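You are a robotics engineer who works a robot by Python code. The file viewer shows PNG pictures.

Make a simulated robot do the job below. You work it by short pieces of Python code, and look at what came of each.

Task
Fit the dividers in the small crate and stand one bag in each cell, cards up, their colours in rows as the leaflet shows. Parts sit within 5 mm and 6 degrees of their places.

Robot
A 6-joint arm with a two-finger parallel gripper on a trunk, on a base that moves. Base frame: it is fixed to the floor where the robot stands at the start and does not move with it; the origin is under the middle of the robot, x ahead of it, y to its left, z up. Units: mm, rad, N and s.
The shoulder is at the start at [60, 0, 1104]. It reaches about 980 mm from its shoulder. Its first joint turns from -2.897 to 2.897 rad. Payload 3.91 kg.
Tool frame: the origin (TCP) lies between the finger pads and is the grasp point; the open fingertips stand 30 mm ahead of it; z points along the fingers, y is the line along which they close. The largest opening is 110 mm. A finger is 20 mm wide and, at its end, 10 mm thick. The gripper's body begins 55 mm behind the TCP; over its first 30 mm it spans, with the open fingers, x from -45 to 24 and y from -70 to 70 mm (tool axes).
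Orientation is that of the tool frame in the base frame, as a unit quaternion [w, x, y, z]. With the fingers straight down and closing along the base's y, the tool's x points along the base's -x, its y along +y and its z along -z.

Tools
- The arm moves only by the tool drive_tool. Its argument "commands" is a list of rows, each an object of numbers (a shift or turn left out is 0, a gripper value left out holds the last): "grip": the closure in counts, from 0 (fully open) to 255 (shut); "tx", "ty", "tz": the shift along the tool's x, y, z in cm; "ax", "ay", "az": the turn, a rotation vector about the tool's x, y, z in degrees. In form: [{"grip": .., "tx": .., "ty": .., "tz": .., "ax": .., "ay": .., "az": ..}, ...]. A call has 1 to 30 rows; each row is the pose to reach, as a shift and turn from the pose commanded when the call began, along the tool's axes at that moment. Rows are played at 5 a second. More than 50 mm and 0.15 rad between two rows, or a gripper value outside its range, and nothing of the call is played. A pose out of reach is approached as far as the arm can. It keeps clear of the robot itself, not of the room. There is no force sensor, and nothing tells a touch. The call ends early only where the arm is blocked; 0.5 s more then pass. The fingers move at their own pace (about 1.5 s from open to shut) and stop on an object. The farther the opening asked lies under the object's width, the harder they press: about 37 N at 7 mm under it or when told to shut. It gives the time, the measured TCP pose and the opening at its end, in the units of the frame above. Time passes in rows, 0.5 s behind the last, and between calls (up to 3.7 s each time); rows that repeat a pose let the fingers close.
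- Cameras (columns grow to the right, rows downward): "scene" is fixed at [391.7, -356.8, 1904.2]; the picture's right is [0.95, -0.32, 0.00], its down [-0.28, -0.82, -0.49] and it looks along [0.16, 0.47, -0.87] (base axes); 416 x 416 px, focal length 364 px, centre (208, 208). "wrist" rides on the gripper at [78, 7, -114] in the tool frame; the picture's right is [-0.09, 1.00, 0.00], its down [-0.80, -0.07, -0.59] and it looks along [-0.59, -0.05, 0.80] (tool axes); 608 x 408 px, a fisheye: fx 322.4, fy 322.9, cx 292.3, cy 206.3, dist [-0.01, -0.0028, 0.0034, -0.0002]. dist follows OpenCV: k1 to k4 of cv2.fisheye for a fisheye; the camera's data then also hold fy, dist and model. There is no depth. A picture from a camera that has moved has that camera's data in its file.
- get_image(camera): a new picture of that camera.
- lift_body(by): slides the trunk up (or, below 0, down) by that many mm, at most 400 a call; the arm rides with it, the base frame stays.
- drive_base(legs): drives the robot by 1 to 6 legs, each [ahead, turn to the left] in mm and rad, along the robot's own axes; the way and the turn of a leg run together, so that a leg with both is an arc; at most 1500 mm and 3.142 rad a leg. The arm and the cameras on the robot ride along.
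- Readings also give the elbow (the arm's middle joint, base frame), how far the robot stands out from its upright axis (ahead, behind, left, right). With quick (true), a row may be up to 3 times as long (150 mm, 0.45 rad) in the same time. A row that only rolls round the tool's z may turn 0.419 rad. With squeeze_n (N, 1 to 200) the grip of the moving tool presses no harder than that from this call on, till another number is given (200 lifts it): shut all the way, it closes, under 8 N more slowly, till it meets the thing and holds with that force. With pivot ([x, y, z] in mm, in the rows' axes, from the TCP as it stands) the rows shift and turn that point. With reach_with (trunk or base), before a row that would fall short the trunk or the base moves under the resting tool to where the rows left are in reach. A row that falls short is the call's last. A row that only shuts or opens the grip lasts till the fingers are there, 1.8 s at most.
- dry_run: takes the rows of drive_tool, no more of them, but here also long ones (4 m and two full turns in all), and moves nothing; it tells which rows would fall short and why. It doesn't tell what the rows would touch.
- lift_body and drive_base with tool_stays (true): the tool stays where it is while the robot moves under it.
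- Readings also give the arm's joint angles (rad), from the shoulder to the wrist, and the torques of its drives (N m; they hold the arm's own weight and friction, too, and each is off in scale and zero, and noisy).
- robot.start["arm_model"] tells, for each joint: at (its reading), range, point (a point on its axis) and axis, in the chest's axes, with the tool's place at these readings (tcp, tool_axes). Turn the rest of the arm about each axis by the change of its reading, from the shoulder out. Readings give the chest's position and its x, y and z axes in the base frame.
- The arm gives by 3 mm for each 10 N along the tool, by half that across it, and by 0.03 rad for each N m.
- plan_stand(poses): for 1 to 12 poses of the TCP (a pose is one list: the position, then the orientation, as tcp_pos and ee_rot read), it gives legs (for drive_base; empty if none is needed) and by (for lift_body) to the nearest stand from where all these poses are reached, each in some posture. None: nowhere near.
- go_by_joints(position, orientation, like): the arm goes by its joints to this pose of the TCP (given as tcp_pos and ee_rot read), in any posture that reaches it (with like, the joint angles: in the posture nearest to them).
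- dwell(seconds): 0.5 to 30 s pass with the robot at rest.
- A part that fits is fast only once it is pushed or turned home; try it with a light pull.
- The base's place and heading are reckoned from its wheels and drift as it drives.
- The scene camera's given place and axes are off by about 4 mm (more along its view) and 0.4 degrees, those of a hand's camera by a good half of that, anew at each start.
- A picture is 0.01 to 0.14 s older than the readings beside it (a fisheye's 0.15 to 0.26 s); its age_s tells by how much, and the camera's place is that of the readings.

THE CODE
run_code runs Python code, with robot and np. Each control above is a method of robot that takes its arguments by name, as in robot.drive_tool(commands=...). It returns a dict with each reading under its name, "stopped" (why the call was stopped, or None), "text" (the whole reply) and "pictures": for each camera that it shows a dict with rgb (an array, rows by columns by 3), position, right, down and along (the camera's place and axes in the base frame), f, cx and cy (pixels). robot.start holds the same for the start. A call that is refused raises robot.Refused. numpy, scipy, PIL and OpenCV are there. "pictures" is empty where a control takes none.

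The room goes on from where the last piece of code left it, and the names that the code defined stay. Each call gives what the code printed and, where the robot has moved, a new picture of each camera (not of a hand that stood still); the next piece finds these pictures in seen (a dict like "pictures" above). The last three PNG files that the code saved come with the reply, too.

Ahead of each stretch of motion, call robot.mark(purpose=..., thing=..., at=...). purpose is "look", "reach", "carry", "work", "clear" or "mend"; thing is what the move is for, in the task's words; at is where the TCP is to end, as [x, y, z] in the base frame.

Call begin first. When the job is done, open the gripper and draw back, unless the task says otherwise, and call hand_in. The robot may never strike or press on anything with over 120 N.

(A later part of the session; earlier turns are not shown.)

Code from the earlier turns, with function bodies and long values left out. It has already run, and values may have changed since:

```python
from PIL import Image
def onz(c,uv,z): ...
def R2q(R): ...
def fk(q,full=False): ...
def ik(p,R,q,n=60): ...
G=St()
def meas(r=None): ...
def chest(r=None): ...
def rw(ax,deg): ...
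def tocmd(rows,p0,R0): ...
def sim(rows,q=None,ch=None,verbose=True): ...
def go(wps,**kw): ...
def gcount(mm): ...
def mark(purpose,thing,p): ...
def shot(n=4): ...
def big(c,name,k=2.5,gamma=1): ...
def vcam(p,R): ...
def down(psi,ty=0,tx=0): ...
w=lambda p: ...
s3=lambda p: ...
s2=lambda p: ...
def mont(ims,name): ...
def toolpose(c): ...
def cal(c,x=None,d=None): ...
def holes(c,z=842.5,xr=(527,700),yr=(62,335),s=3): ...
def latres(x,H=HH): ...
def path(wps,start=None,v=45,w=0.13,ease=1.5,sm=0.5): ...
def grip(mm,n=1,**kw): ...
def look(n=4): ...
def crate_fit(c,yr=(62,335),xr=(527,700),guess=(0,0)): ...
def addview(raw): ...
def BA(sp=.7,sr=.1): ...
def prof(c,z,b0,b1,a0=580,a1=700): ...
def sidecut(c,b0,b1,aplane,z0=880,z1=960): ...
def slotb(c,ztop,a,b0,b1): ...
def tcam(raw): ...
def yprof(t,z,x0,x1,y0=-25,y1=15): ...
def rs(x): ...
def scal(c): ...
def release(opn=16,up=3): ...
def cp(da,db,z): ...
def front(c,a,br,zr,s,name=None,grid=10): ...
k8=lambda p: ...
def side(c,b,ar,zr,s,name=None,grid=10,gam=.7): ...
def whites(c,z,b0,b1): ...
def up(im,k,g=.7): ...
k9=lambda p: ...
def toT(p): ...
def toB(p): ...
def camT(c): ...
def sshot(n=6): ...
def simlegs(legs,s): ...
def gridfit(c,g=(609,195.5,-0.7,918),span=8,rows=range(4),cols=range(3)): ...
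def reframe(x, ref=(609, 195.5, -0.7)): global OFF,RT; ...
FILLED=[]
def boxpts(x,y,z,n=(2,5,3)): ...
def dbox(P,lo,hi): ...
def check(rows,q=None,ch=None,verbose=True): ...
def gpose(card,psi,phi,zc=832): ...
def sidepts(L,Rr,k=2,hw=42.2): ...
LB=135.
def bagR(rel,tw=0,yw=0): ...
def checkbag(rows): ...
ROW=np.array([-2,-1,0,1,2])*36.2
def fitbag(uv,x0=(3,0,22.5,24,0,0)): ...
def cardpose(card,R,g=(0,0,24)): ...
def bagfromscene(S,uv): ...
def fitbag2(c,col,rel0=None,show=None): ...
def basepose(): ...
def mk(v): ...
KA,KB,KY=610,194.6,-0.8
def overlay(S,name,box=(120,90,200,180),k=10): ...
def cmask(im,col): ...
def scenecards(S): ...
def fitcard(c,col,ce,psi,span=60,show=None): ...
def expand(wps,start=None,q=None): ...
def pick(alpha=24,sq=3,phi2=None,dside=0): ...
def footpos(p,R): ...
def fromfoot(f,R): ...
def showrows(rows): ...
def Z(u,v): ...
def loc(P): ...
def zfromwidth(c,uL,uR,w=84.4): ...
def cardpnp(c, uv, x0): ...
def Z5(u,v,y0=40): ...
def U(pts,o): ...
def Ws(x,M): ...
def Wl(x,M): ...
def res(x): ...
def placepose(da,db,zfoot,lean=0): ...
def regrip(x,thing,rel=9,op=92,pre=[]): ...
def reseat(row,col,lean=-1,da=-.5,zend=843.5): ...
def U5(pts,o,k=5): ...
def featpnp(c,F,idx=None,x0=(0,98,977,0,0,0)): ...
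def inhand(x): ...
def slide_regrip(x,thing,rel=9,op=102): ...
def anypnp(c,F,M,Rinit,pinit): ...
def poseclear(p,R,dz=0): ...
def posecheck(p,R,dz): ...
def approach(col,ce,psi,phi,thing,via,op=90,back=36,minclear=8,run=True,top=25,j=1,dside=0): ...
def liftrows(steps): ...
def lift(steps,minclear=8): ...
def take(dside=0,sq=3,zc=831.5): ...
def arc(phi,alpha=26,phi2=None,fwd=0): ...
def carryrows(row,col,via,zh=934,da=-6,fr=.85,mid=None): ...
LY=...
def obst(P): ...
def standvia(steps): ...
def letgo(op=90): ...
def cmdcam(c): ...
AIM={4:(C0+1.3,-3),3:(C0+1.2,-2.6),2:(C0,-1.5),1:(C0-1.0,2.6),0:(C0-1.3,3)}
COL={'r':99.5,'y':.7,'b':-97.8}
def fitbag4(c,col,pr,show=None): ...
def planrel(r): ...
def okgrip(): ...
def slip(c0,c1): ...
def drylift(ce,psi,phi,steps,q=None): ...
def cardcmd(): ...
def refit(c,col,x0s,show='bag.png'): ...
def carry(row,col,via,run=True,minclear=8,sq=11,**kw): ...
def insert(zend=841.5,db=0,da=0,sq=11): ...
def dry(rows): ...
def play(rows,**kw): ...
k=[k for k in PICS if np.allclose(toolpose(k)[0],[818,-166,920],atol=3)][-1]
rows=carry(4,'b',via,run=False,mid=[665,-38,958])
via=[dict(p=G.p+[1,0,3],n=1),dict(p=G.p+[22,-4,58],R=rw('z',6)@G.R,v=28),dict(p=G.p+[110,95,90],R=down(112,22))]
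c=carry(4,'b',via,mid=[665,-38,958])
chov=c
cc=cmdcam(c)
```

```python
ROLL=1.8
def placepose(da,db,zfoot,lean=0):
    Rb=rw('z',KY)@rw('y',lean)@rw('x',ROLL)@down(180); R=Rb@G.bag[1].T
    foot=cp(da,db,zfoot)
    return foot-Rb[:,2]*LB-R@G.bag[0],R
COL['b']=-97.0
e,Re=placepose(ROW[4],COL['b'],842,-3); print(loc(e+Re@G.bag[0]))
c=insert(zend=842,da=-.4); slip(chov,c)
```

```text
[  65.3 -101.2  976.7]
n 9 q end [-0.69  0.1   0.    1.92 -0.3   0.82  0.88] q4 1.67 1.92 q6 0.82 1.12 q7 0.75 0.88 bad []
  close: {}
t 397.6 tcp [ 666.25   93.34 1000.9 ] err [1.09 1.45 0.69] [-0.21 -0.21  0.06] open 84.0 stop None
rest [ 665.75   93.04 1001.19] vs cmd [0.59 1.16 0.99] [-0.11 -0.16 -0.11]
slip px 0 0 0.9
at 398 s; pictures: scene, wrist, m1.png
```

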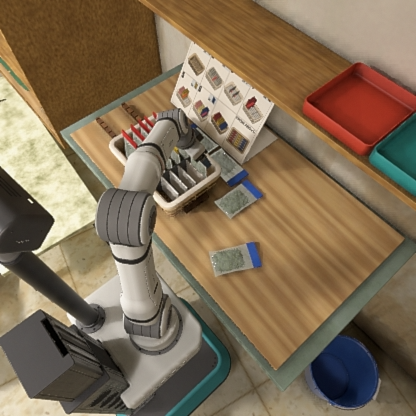

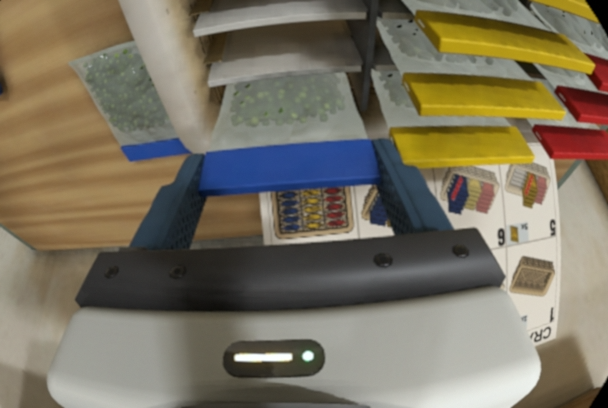

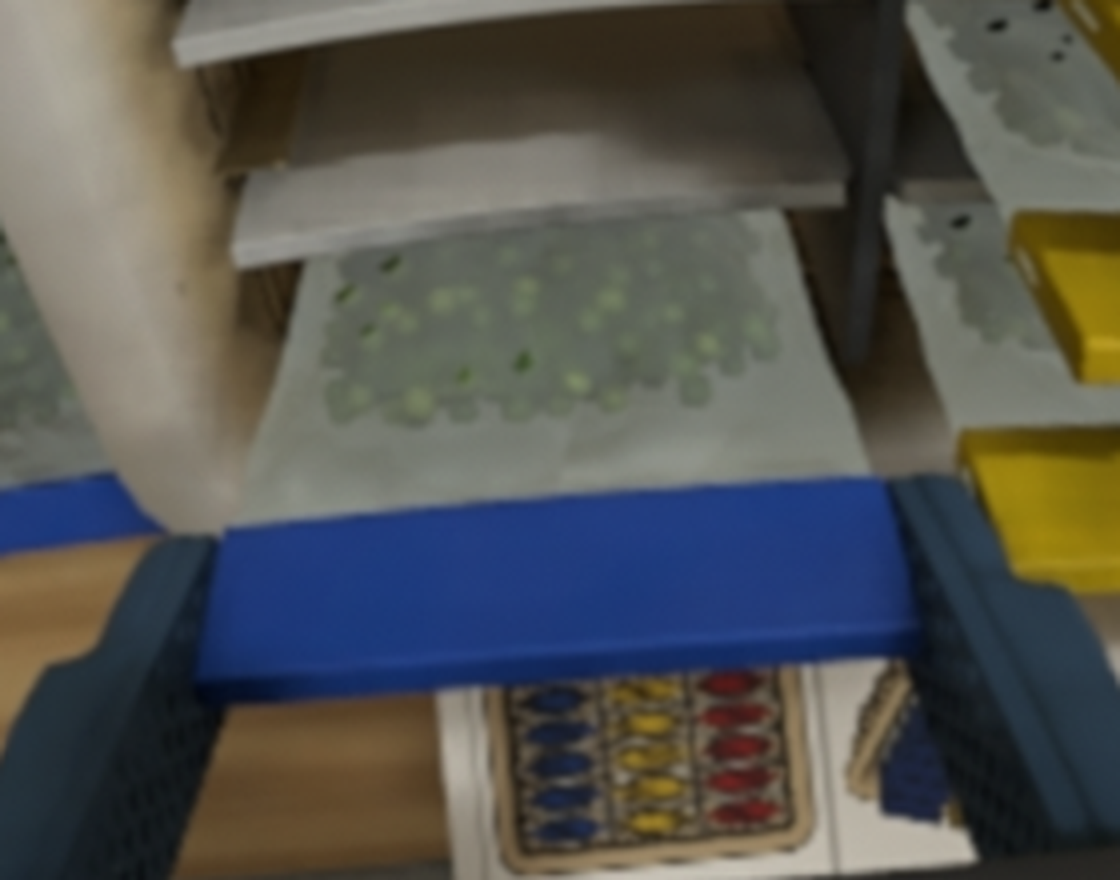

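```python
G.p=G.p+[0,1.0,2.0]
def letgo(op=90,dz=0):
    row,col=G.cell; mark('clear',G.job[2],G.p+[-10,0,45])
    p=G.p+[0,0,dz]; play(([(p,G.R,G.grip)]*2 if dz else [])+[(p,G.R,gcount(op))]*2); FILLED.append((ROW[row]+AIM[row][1]*3,COL[col]-4))
letgo(89,dz=-2)
c=look(2); Image.fromarray(up(c['rgb'][20:240,150:430],4,1.1)).save('m1.png')
ly=LY.pop('B4')
via=[dict(p=G.p+[-6,0,44],v=25),dict(p=G.p+[-8,-50,50])]
c=approach('b',(617,-236),152,38,'blue bag',via,op=96,top=30,j=0)
Sx=sshot(3); Image.fromarray(up(Sx['rgb'][95:200,110:215],9,.9)).save('o.png')
```

```text
t 398.7 tcp [665.33  93.17 999.6 ] err [ 0.16  0.29 -0.61] [-0.21 -0.21  0.06] open 89.1 stop None
rest [665.74  91.61 999.95] vs cmd [ 0.57 -1.27 -0.25] [-0.15 -0.19 -0.06]
n 17 q end [0.23 0.47 0.   1.91 0.16 1.41 0.18] q4 1.8 1.95 q6 0.85 1.55 q7 0.18 0.87 bad []
  close: {}
  tips 14 zmax 1048.0
t 402.2 tcp [ 650.13 -255.31  889.4 ] err [-0.05 -1.67 -1.2 ] [ 0.01 -0.17  0.06] open 96.5 stop None
rest [ 650.77 -256.13  890.62] vs cmd [ 0.59 -2.49  0.02] [ 0.03  0.02 -0.05]
card [ 617.75 -234.51  152.57    0.98] -3.86 moved [0.75 1.49]
at 402 s; pictures: scene, wrist, m1.png, card.png, o.png
```

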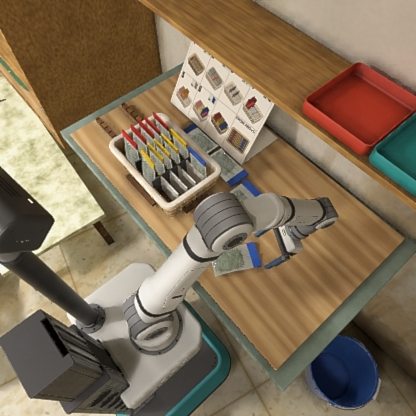

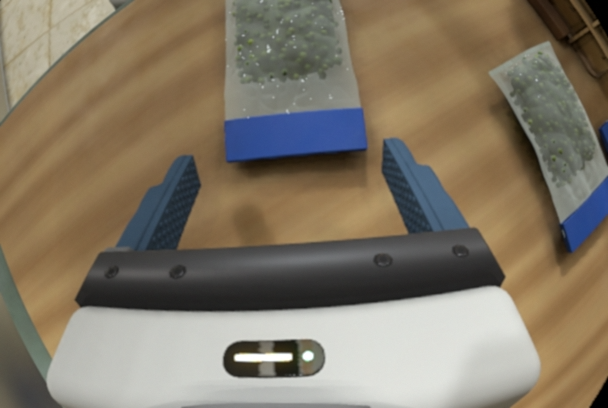

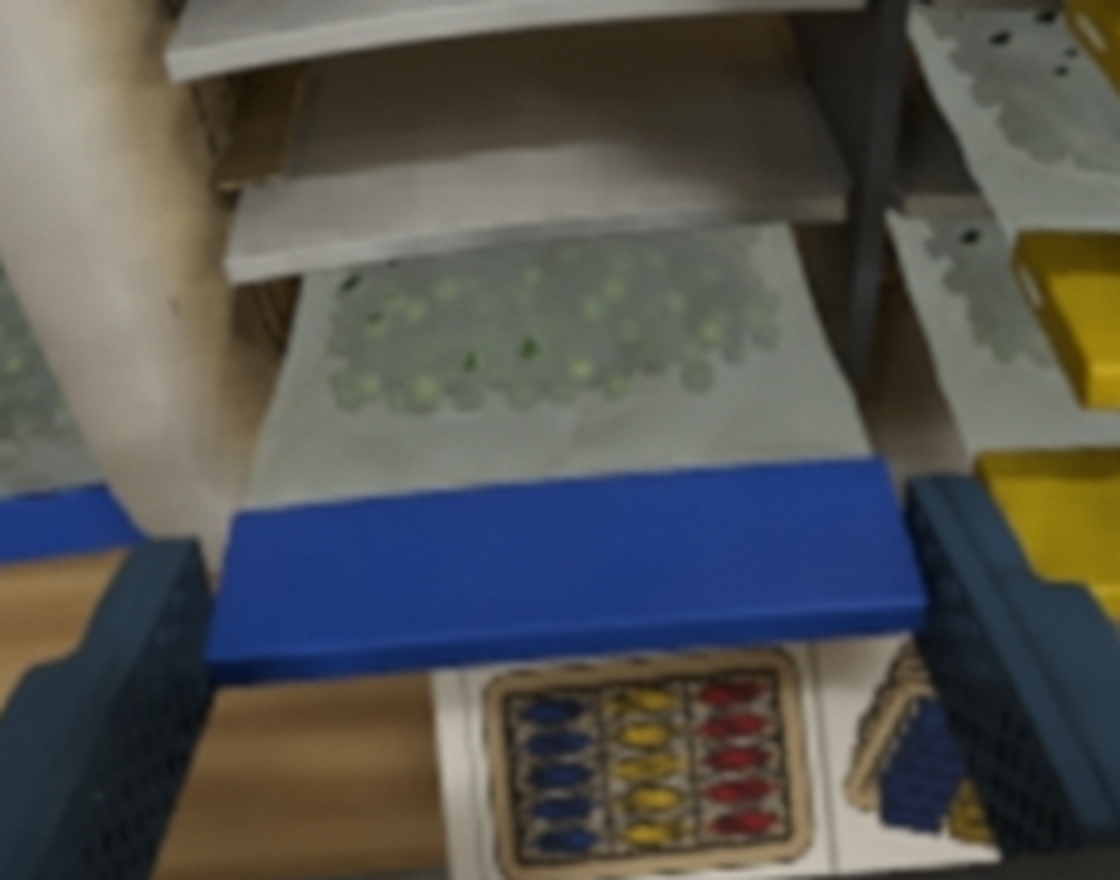

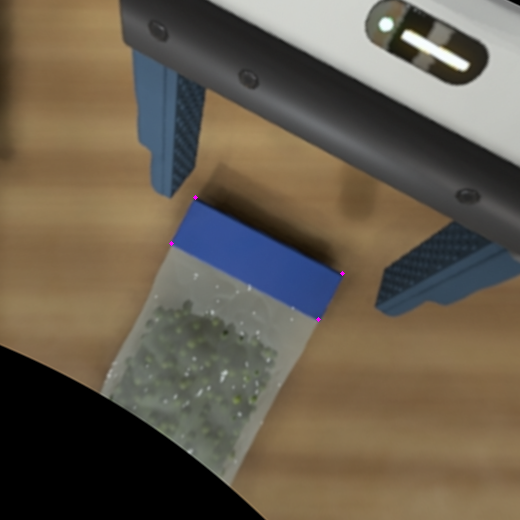

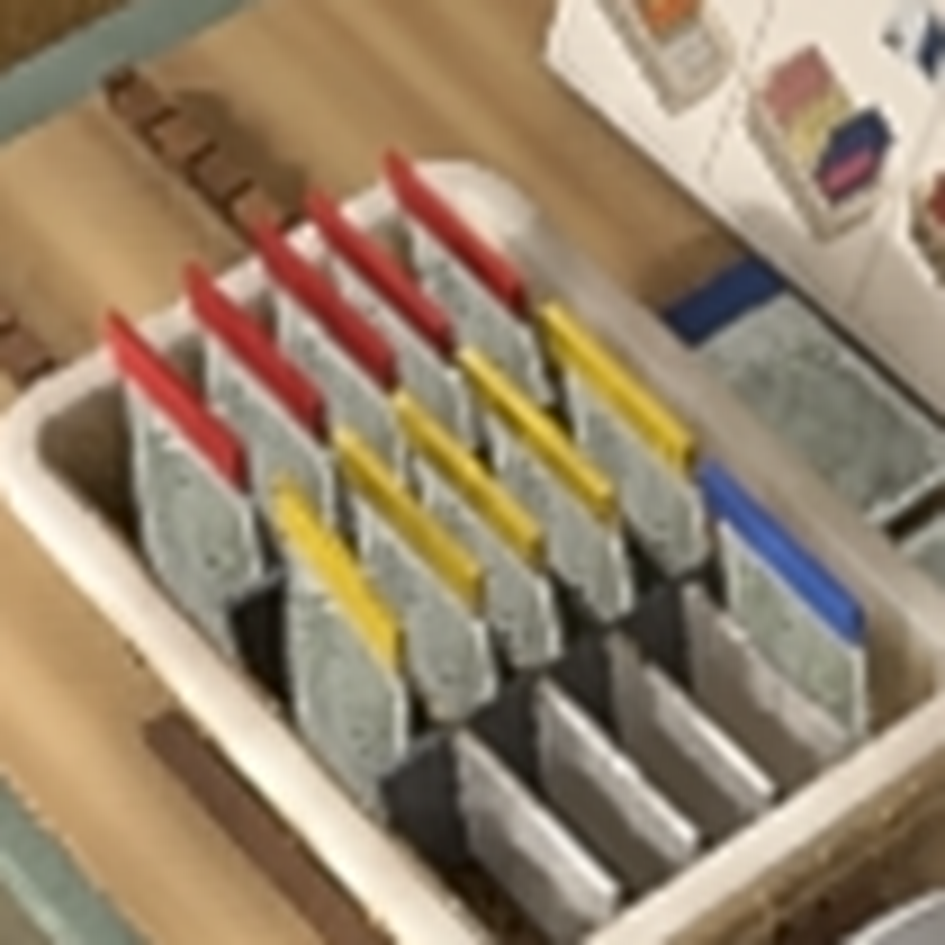

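```python
take(zc=831); c=lift(arc(38,27)); okgrip(); planrel(G.xb0[3]-1)
via=[dict(p=G.p+[0,0,3],n=1)]+standvia([([18,4,45],-6)])
c=carry(3,'b',via,mid=[625,-42,958]); chov=c
Image.fromarray(up(c['rgb'][0:130,330:530],6,1.1)).save('m1.png')
```

```text
card [ 617.24 -232.03  152.59    0.98] -3.87 moved [-0.51  2.48]
n 5 q end [0.22 0.47 0.   1.92 0.16 1.41 0.18] q4 1.83 1.92 q6 1.41 1.5 q7 0.18 0.18 bad []
  close: {}
t 403.4 tcp [ 630.38 -238.45  861.6 ] err [ 1.34 -0.3   0.8 ] [-0.11 -0.11  0.12] open 96.5 stop None
t 405.6 tcp [ 630.81 -239.27  862.2 ] err [ 1.76 -1.12  1.4 ] [-0.13 -0.23 -0.13] open 84.3 stop None
n 6 q end [0.22 0.35 0.   1.91 0.16 1.53 0.2 ] q4 1.9 1.91 q6 1.42 1.53 q7 0.18 0.2 bad []
  close: {}
t 407.2 tcp [ 616.98 -231.03  921.9 ] err [ 1.    0.35 -0.19] [-0.13 -0.23 -0.13] open 84.2 stop None
rest [ 616.94 -230.97  922.45] vs cmd [0.95 0.41 0.36] [-0.06 -0.35 -0.23]
bag [-2.72 -0.33 29.15 23.34  2.85 -0.26] -3.5
n 16 q end [-0.75 -0.02  0.    1.81 -0.27  1.05  0.81] q4 1.78 1.91 q6 1.05 1.58 q7 0.2 0.81 bad []
  close: {}
  bag close: {'table': (15, 0)}
t 410.8 tcp [ 627.61   92.35 1093.6 ] err [-0.76  0.3  -1.24] [-0.06 -0.16  0.04] open 83.7 stop None
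rest [ 628.82   91.52 1093.29] vs cmd [ 0.44 -0.53 -1.55] [-0.06  0.02  0.09]
bag [-2.88 -0.32 29.07 22.35  2.72 -0.24] -3.39
foot [ 33.5 -97.  934.1]
at 411 s; pictures: scene, wrist, bag.png, m1.png
```

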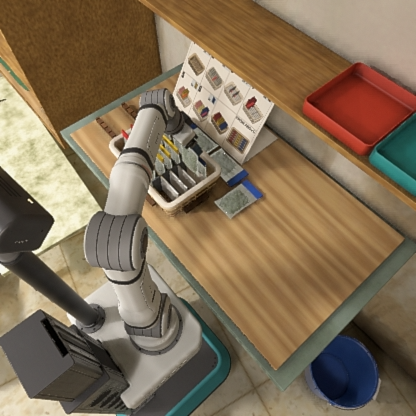

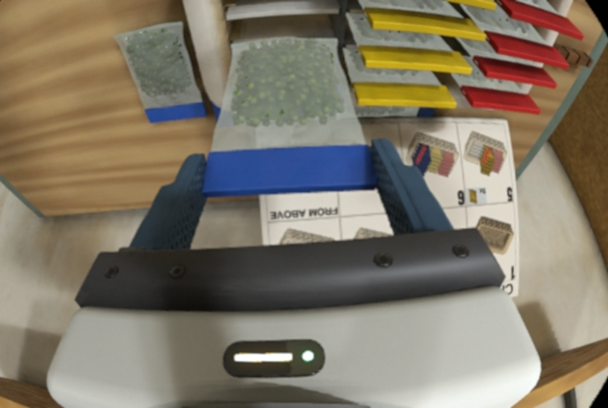

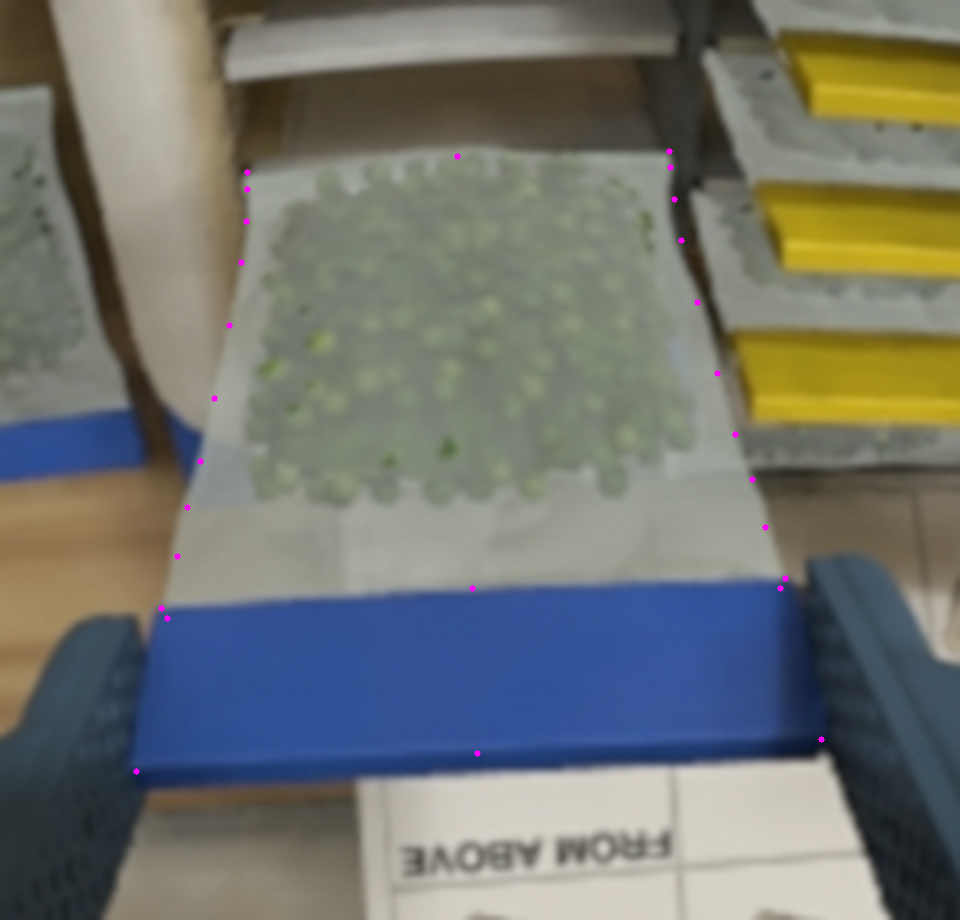

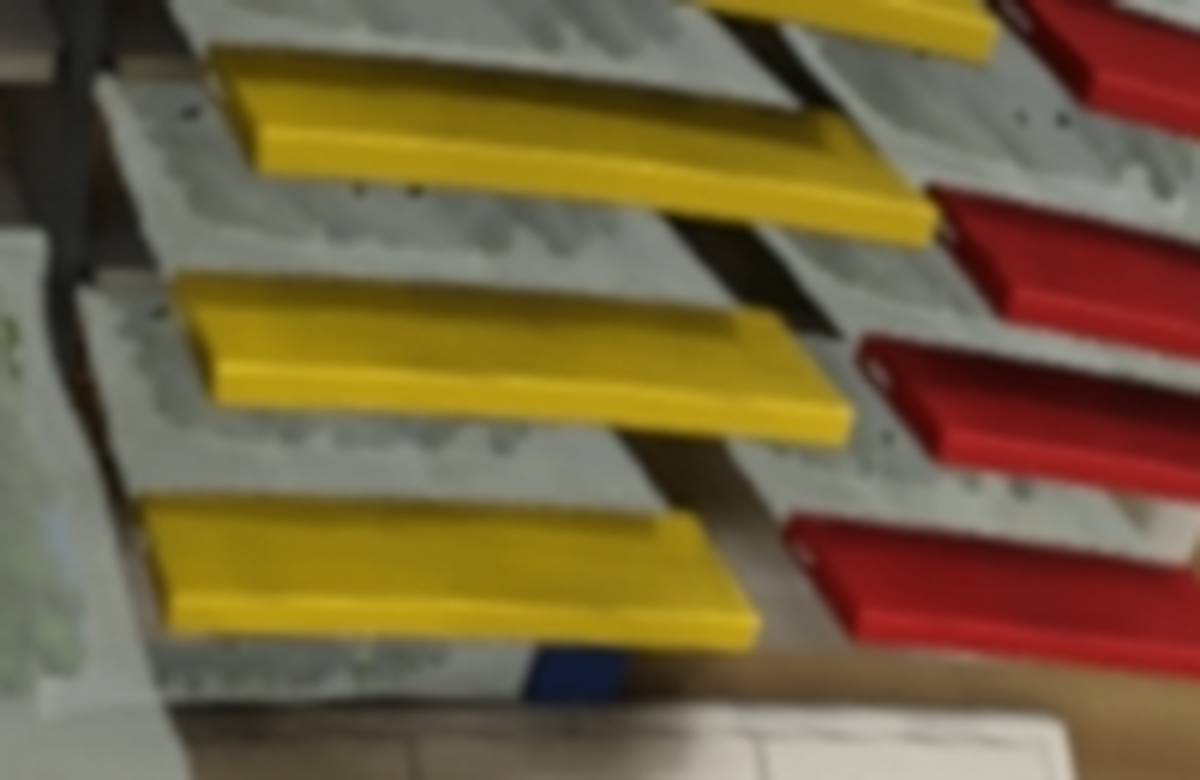

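```python
c=insert(zend=841.5,da=-.3); slip(chov,c)
```

```text
n 8 q end [-0.77  0.01  0.    2.04 -0.39  0.78  0.98] q4 1.82 2.04 q6 0.78 1.04 q7 0.82 0.98 bad []
  close: {}
t 412.6 tcp [623.3   92.35 999.4 ] err [ 0.43  0.22 -2.01] [0.12 0.02 0.16] open 83.7 stop None
rest [ 625.09   91.67 1001.21] vs cmd [ 2.22 -0.46 -0.2 ] [ 0.23 -0.03  0.15]
slip px 0 0 0.89
at 413 s; pictures: scene, wrist, m1.png
```

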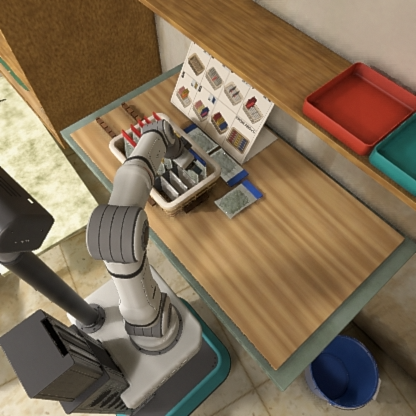

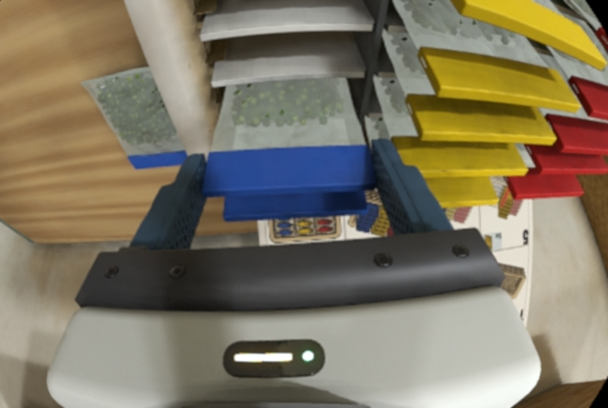

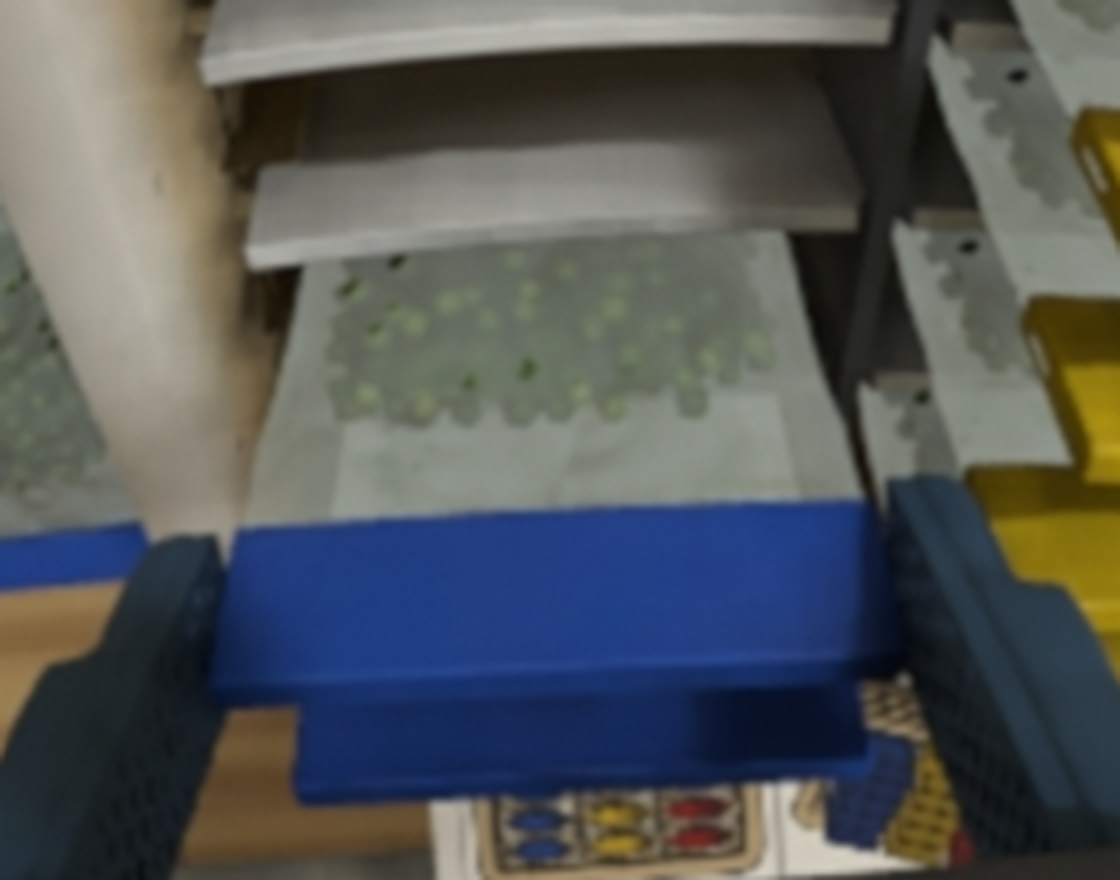

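```python
Image.fromarray(up(c['rgb'][0:130,400:608],5,1.1)).save('m2.png'); cy=cmdcam(c)
letgo(89)
x=fitcard(cal(k),'b',(778,9),90)[0]
ly=LY.pop('B2')
via=[dict(p=G.p+[-6,0,44],v=25),dict(p=G.p+[15,-45,50],R=down(165,-18)),dict(p=[730,-45,990],R=down(115,15))]
c=approach('b',x[:2],90,38,'blue bag',via,op=95,top=22,j=0)
Sx=sshot(3); Image.fromarray(up(Sx['rgb'][95:200,110:215],9,.9)).save('o.png')
```

```text
t 413.4 tcp [623.06  92.56 999.3 ] err [ 0.19  0.43 -2.11] [-0.19 -0.5   0.08] open 89.0 stop None
card [777.2    9.69  88.33   0.98] -3.53 moved [-0.8   0.69]
n 22 q end [-0.11  0.52  0.    1.82  0.87  0.93  1.09] q4 1.7 2.02 q6 0.81 1.24 q7 0.94 1.23 bad []
  close: {'hand-lying': (21, 21), 'wrist-shelf': (-4, 12), 'fore-shelf': (-4, 12)}
  tips 5 zmax 1050.0
Traceback (most recent call last):
  File "code192", line 6, in <module>
    c=approach('b',x[:2],90,38,'blue bag',via,op=95,top=22,j=0)
  File "code132", line 14, in approach
    assert not bad and min(v[0] for v in best.values())>minclear and tipc>4
           ^^^^^^^^^^^^^^^^^^^^^^^^^^^^^^^^^^^^^^^^^^^^^^^^^^^^^^^^^^^^^^^^
AssertionError
at 413 s; pictures: scene, wrist, m2.png
```

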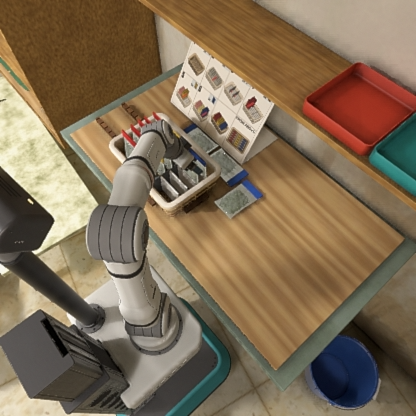

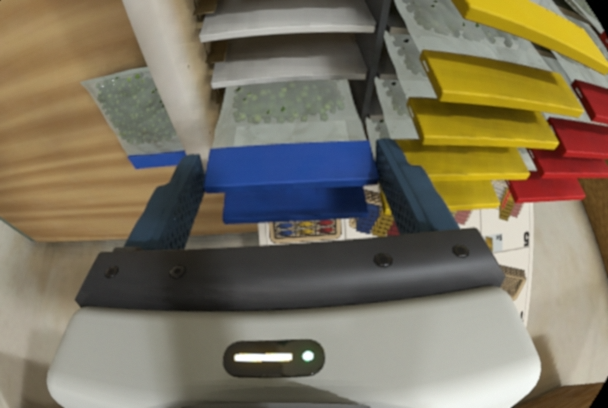

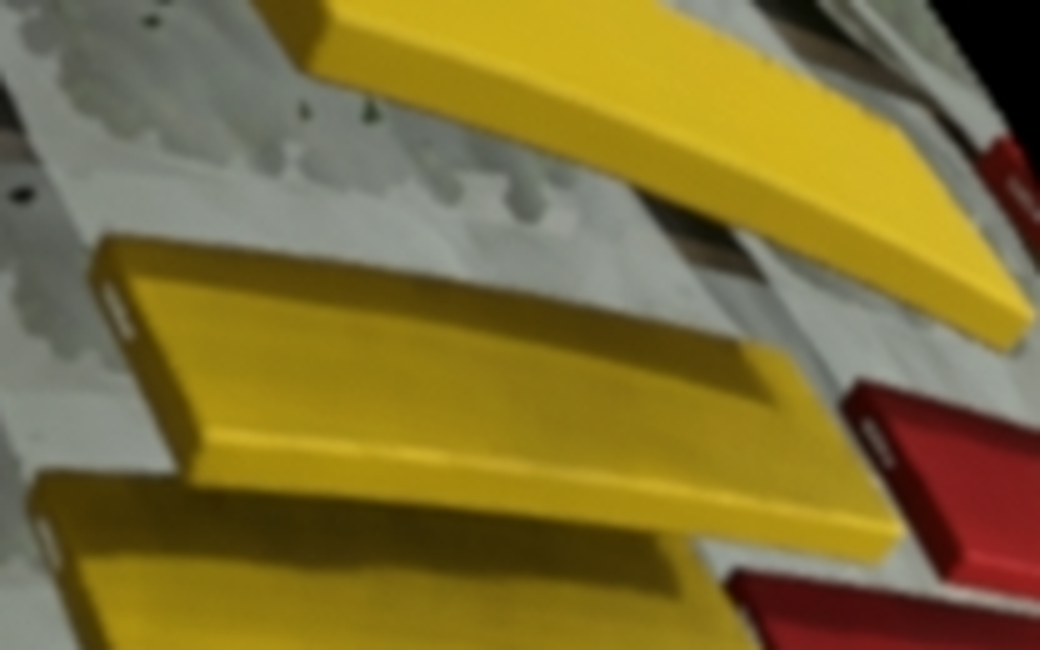

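```python
for n,pp in(('Y0',[(331,17),(1034,318)]),('Y1',[(204,432),(903,528)])):
    u=U5(pp,[400,0]); print(n,zfromwidth(cy,*u),[loc(p_) for p_ in onz(cy,u,988.5)])
via=[dict(p=G.p+[-6,0,44],v=25),dict(p=G.p+[10,-50,50],R=down(168,-20)),dict(p=[680,-65,985],R=down(128,4)),dict(p=[750,-62,940],R=down(97,30))]
rows=approach('b',x[:2],89.5,38,'blue bag',via,op=95,top=16,j=0,run=False)
```

```text
Y0 (array([-66.2,  -5. , 989. ]), np.float64(6.6)) [array([-70.2, -46.6, 988.5]), array([-61.7,  37.9, 988.5])]
Y1 (array([-35.6,  -3.7, 989.2]), np.float64(2.1)) [array([-35.9, -45.4, 988.5]), array([-34. ,  39.8, 988.5])]
n 22 q end [-0.11  0.51  0.    1.83  0.87  0.93  1.1 ] q4 1.79 2.02 q6 0.81 1.15 q7 0.94 1.19 bad []
  close: {'hand-lying': (21, 21)}
  tips 5 zmax 1050.0
at 413 s; pictures: none, as the robot has not moved
```

```python
c=approach('b',x[:2],89.5,38,'blue bag',via,op=95,top=16,j=0)
Sx=sshot(3); Image.fromarray(up(Sx['rgb'][95:200,110:215],9,.9)).save('o.png'); big(c,'w.png',2)
```

```text
n 22 q end [-0.11  0.51  0.    1.83  0.87  0.93  1.1 ] q4 1.79 2.02 q6 0.81 1.15 q7 0.94 1.19 bad []
  close: {'hand-lying': (21, 21)}
  tips 5 zmax 1050.0
t 418.0 tcp [777.69 -29.9  888.4 ] err [ 0.82 -2.01 -2.2 ] [ 0.29 -0.22  0.15] open 95.0 stop None
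rest [778.12 -31.13 890.19] vs cmd [ 1.25 -3.25 -0.4 ] [ 0.1  -0.32  0.12]
card [779.42   9.11  88.69   0.98] -3.79 moved [ 2.22 -0.58]
at 418 s; pictures: scene, wrist, card.png, o.png, w.png
```

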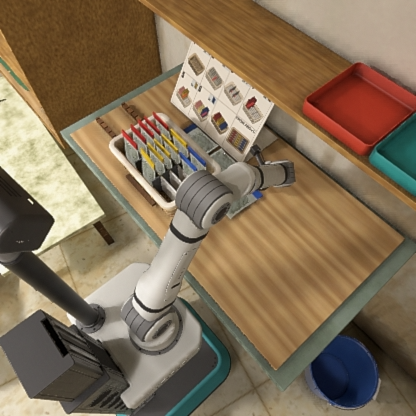

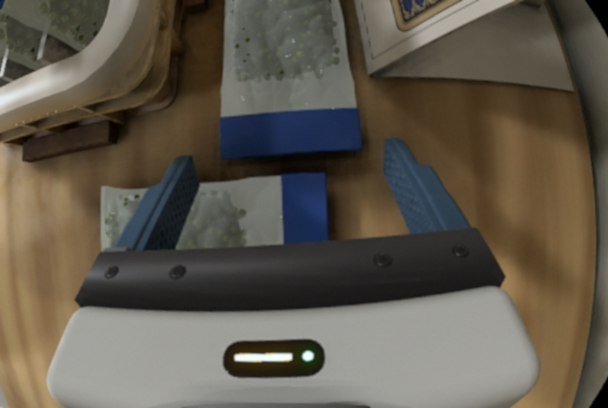

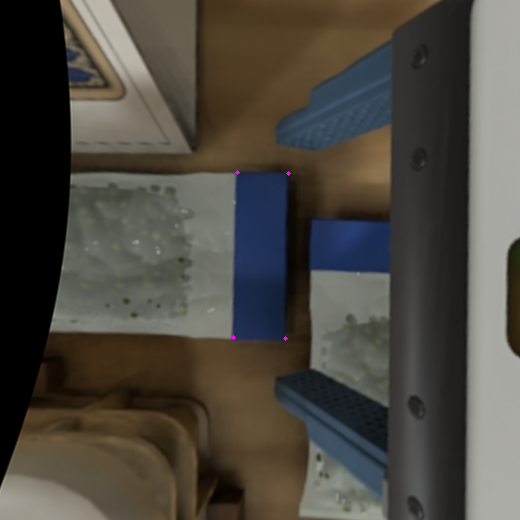

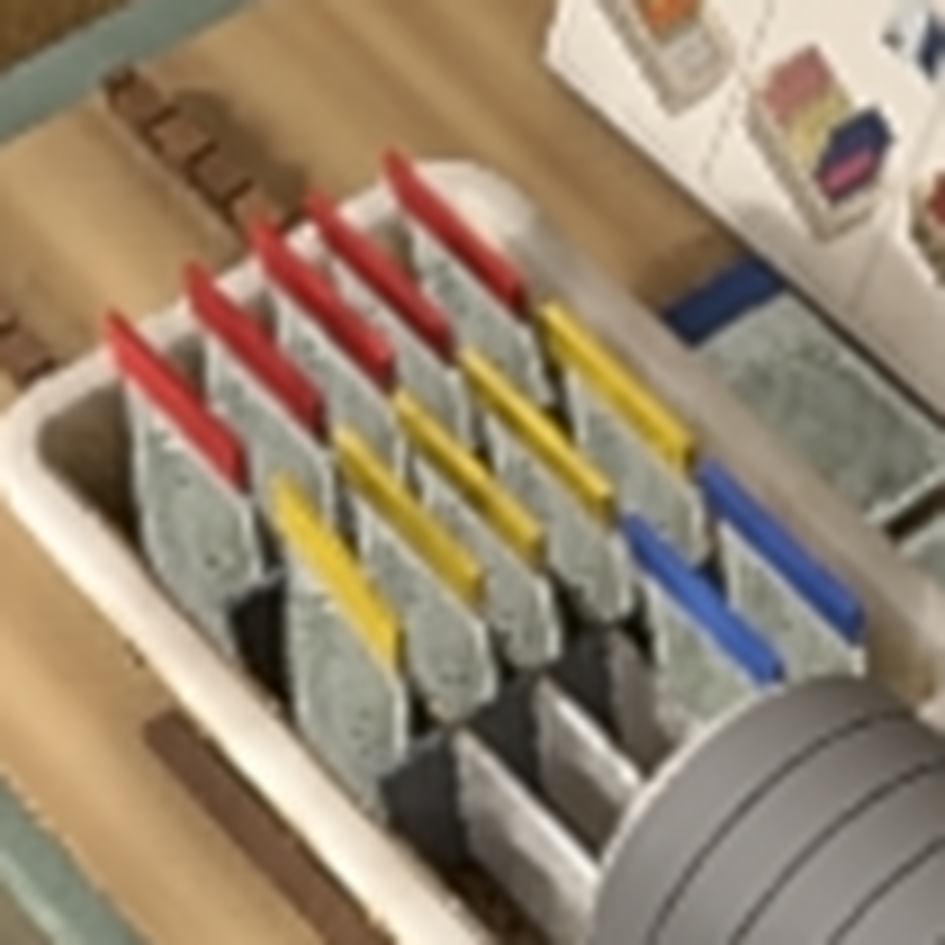

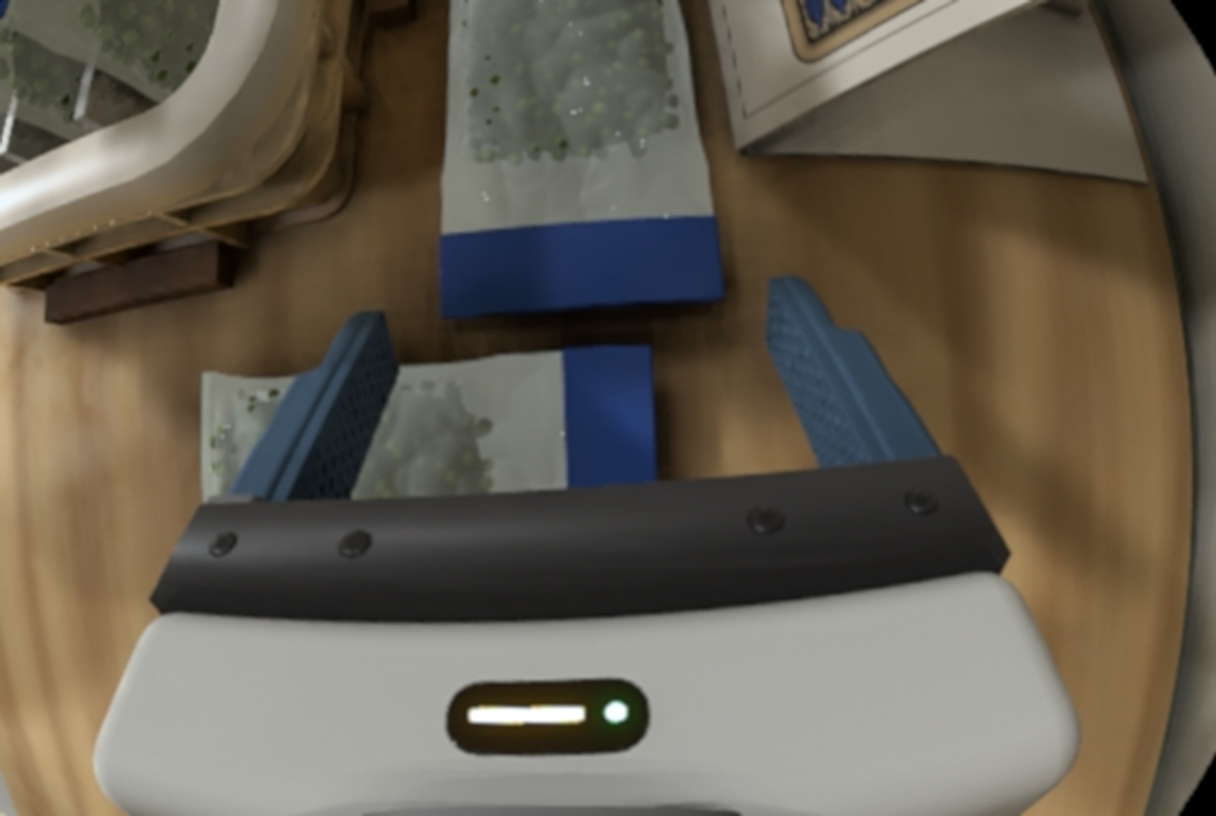

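```python
G.job=('b',30,'blue bag'); take(zc=830.5)
c=lift([(-2,16,30,0,12),(-12,38,33,0,18),(-28,56,36,0,18),(-32,61,36,0,8)]); okgrip(); print(footpos(G.p,G.R))
```

```text
card [778.17  12.37  88.53   0.98] -3.8 moved [-1.25  3.26]
n 5 q end [-0.17  0.5   0.    1.81  0.7   0.86  1.29] q4 1.8 1.81 q6 0.86 0.96 q7 1.18 1.29 bad []
  close: {'hand-crate': (22, 4)}
t 419.4 tcp [779.23   1.6  863.1 ] err [ 1.31 -0.82  1.62] [-0.25  0.02  0.2 ] open 95.1 stop None
t 420.8 tcp [778.58   1.32 862.8 ] err [ 0.66 -1.09  1.32] [-0.06 -0.15 -0.27] open 84.2 stop None
n 6 q end [-0.07  0.42  0.    1.79  0.76  1.02  1.23] q4 1.79 1.8 q6 0.87 1.02 q7 1.23 1.31 bad []
  close: {'hand-crate': (22, 0)}
t 422.5 tcp [777.78 -32.63 920.2 ] err [ 0.74 -1.13 -1.03] [-0.33 -0.25 -0.18] open 84.2 stop None
rest [776.73 -32.25 920.21] vs cmd [-0.31 -0.74 -1.02] [-0.31 -0.39 -0.24]
bag [-1.29 -0.42 26.38 24.06  0.55 -0.31] -3.61
[780.63  96.13 825.61]
at 422 s; pictures: scene, wrist, bag.png
```

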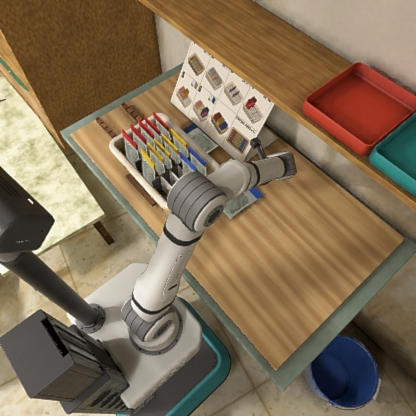

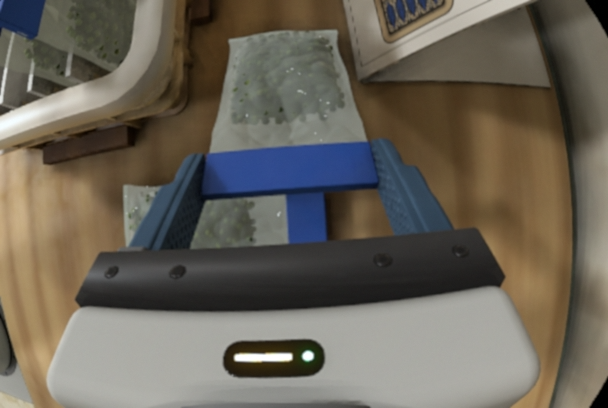

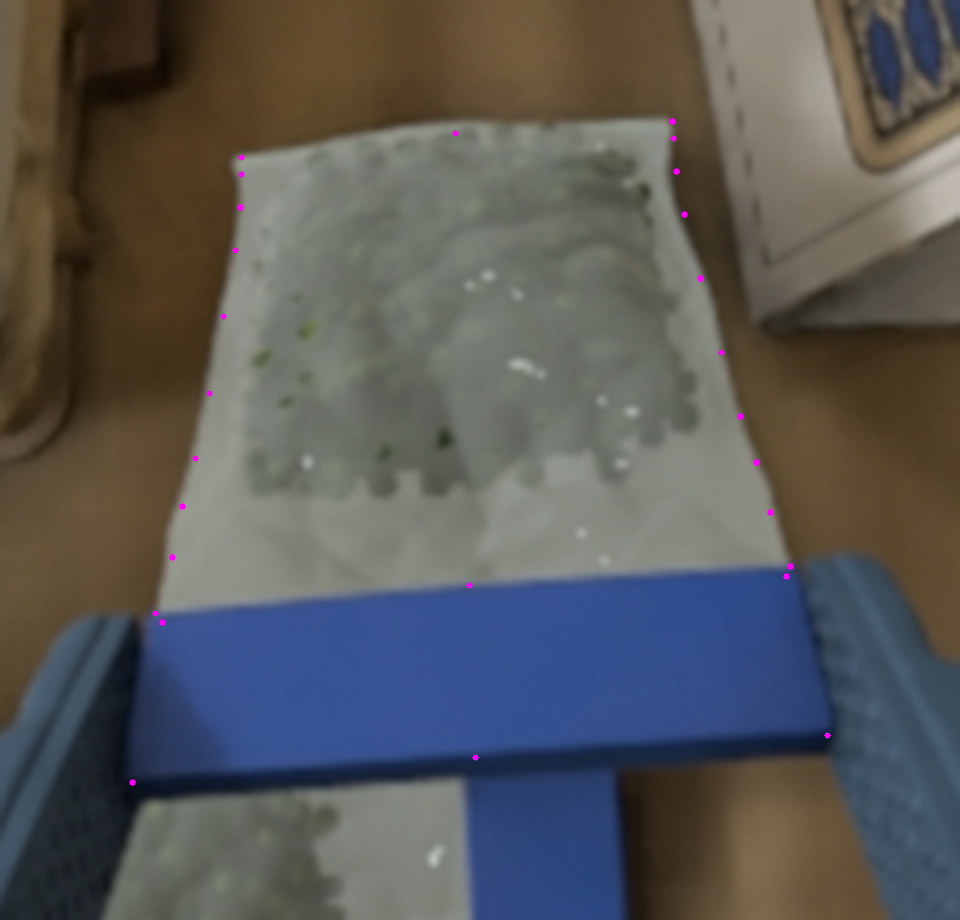

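```python
planrel(23)
via=[dict(p=G.p+[0,-1,3],n=1),dict(p=G.p+[0,-40,30],v=28),dict(p=G.p+[-8,-100,50],R=down(92,36)),dict(p=[700,-150,1020],R=down(115,20))]
rows=carry(2,'b',via,run=False,mid=[625,-42,958]); print(dry(rows))
```

```text
n 23 q end [-0.82 -0.08  0.    1.87 -0.31  1.07  0.94] q4 1.72 1.89 q6 1.03 1.38 q7 0.75 1.23 bad []
  close: {'wrist-shelf': (-2, 6), 'fore-shelf': (-2, 6)}
  bag close: {'table': (9, 0), 'crate': (1, 2), 'leaf': (13, 0), 'cards': (3, 16)}
[777. -32. 923.] [ 0.02  0.59 -0.81] [781.  98. 831.]
[777. -42. 931.] [ 0.02  0.59 -0.81] [781.  88. 839.]
[777. -65. 946.] [ 0.01  0.59 -0.81] [780.  65. 855.]
[773. -99. 960.] [-0.    0.59 -0.81] [773.  31. 869.]
[ 765. -130.  974.] [-0.03  0.57 -0.82] [758.  -2. 880.]
[ 748. -137.  986.] [-0.07  0.51 -0.86] [730. -17. 884.]
[ 730. -142.  999.] [-0.11  0.44 -0.89] [702. -31. 888.]
[ 712. -147. 1011.] [-0.13  0.37 -0.92] [676. -47. 892.]
[ 699. -146. 1025.] [-0.13  0.3  -0.95] [657. -58. 900.]
[ 692. -134. 1043.] [-0.1   0.25 -0.96] [650. -55. 911.]
[ 685. -121. 1060.] [-0.06  0.2  -0.98] [644. -52. 923.]
[ 676. -109. 1076.] [-0.02  0.16 -0.99] [637. -49. 934.]
[ 666.  -96. 1092.] [ 0.03  0.12 -0.99] [631. -45. 946.]
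[ 656.  -83. 1106.] [ 0.08  0.09 -0.99] [625. -41. 956.]
[ 645.  -64. 1110.] [ 0.14  0.07 -0.99] [621. -30. 957.]
[ 635.  -43. 1112.] [ 0.2   0.04 -0.98] [617. -17. 956.]
[ 625.  -22. 1114.] [ 0.26  0.03 -0.97] [615.  -3. 956.]
[ 612.    4. 1115.] [ 0.31  0.02 -0.95] [611.  16. 957.]
[ 597.   37. 1115.] [ 0.37  0.02 -0.93] [605.  44. 956.]
[ 593.   69. 1112.] [ 0.39  0.02 -0.92] [604.  73. 953.]
[ 594.   90. 1105.] [ 0.39  0.02 -0.92] [606.  95. 946.]
[ 594.   93. 1095.] [ 0.39  0.02 -0.92] [606.  98. 936.]
[ 594.   93. 1093.] [ 0.39  0.02 -0.92] [606.  98. 934.]
every row is in reach
at 422 s; pictures: scene, wrist
```

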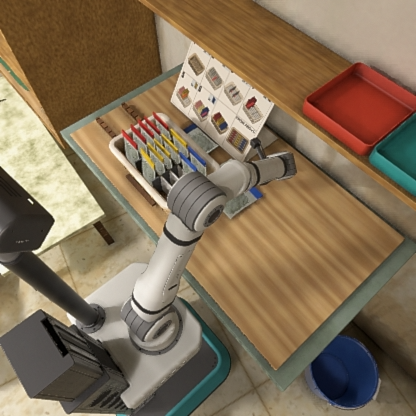

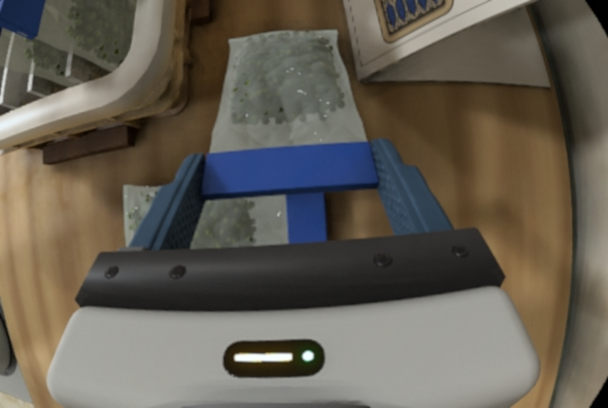

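```python
via=[dict(p=G.p+[0,-1,3],n=1),dict(p=G.p+[2,-45,30],v=28),dict(p=G.p+[-4,-118,48],R=down(91,38)),dict(p=[690,-165,990],R=down(104,30)),dict(p=[635,-150,1050],R=down(135,12))]
rows=carry(2,'b',via,run=False,mid=[598,-42,958],fr=.75); print(dry(rows))
```

```text
n 24 q end [-0.82 -0.08  0.    1.87 -0.31  1.07  0.94] q4 1.72 1.93 q6 1.03 1.41 q7 0.69 1.23 bad []
  close: {'wrist-shelf': (22, 5), 'fore-shelf': (22, 5)}
  bag close: {'table': (9, 0), 'crate': (7, 2), 'leaf': (13, 0)}
[777. -32. 923.] [ 0.02  0.59 -0.81] [781.  98. 831.]
[778. -44. 931.] [ 0.02  0.59 -0.81] [781.  86. 839.]
[779. -67. 945.] [ 0.01  0.59 -0.81] [782.  63. 854.]
[ 777. -102.  958.] [ 0.01  0.6  -0.8 ] [779.  29. 868.]
[ 770. -142.  968.] [-0.01  0.61 -0.79] [767.  -9. 880.]
[ 737. -156.  978.] [-0.06  0.56 -0.82] [723. -29. 883.]
[ 699. -163.  988.] [-0.11  0.5  -0.86] [673. -45. 885.]
[ 681. -162. 1000.] [-0.14  0.43 -0.89] [645. -54. 889.]
[ 670. -159. 1012.] [-0.15  0.37 -0.92] [626. -62. 894.]
[ 658. -156. 1025.] [-0.16  0.29 -0.94] [608. -71. 900.]
[ 647. -153. 1037.] [-0.16  0.22 -0.96] [592. -81. 906.]
[ 637. -148. 1050.] [-0.14  0.15 -0.98] [580. -89. 913.]
[ 634. -130. 1065.] [-0.09  0.11 -0.99] [582. -81. 923.]
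[ 632. -110. 1080.] [-0.02  0.08 -1.  ] [586. -70. 933.]
[ 629.  -90. 1095.] [ 0.05  0.05 -1.  ] [591. -58. 944.]
[ 625.  -71. 1108.] [ 0.12  0.03 -0.99] [596. -47. 954.]
[ 617.  -50. 1114.] [ 0.2   0.02 -0.98] [598. -33. 957.]
[ 607.  -29. 1115.] [ 0.27  0.01 -0.96] [599. -17. 956.]
[ 597.   -6. 1116.] [ 0.34  0.02 -0.94] [600.   1. 957.]
[ 592.   30. 1115.] [ 0.38  0.02 -0.92] [602.  35. 956.]
[ 593.   67. 1112.] [ 0.39  0.02 -0.92] [604.  71. 953.]
[ 594.   90. 1105.] [ 0.39  0.02 -0.92] [606.  94. 946.]
[ 594.   93. 1095.] [ 0.39  0.02 -0.92] [606.  98. 936.]
[ 594.   93. 1093.] [ 0.39  0.02 -0.92] [606.  98. 934.]
every row is in reach
at 422 s; pictures: scene, wrist
```

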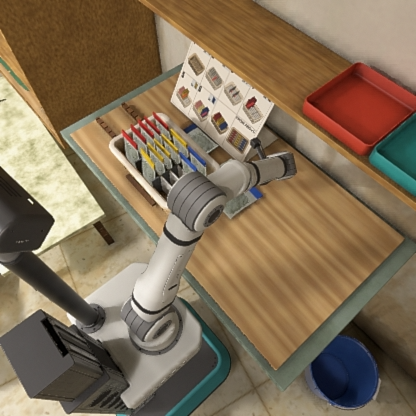

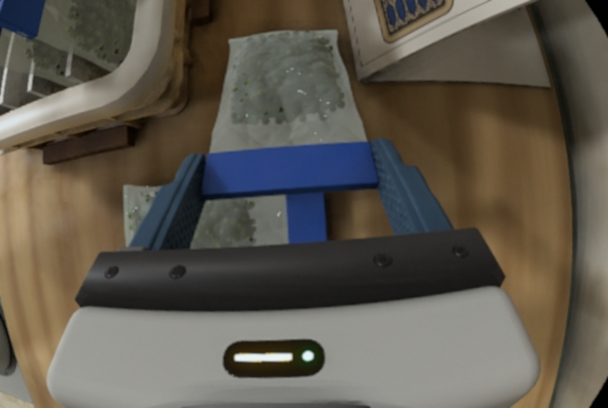

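```python
c=carry(2,'b',via,mid=[598,-42,958],fr=.75); chov=c
```

```text
n 24 q end [-0.82 -0.08  0.    1.87 -0.31  1.07  0.94] q4 1.72 1.93 q6 1.03 1.41 q7 0.69 1.23 bad []
  close: {'wrist-shelf': (22, 5), 'fore-shelf': (22, 5)}
  bag close: {'table': (9, 0), 'crate': (7, 2), 'leaf': (13, 0)}
t 427.5 tcp [ 594.13   94.03 1091.  ] err [-0.15  0.77 -1.71] [-0.02 -0.04  0.1 ] open 83.9 stop None
rest [ 595.43   93.45 1092.54] vs cmd [ 1.14  0.2  -0.17] [ 0.04 -0.11  0.22]
bag [-1.42 -0.45 26.4  24.58  0.54 -0.25] -3.52
foot [ -6.4 -97.2 934.1]
at 428 s; pictures: scene, wrist, bag.png
```

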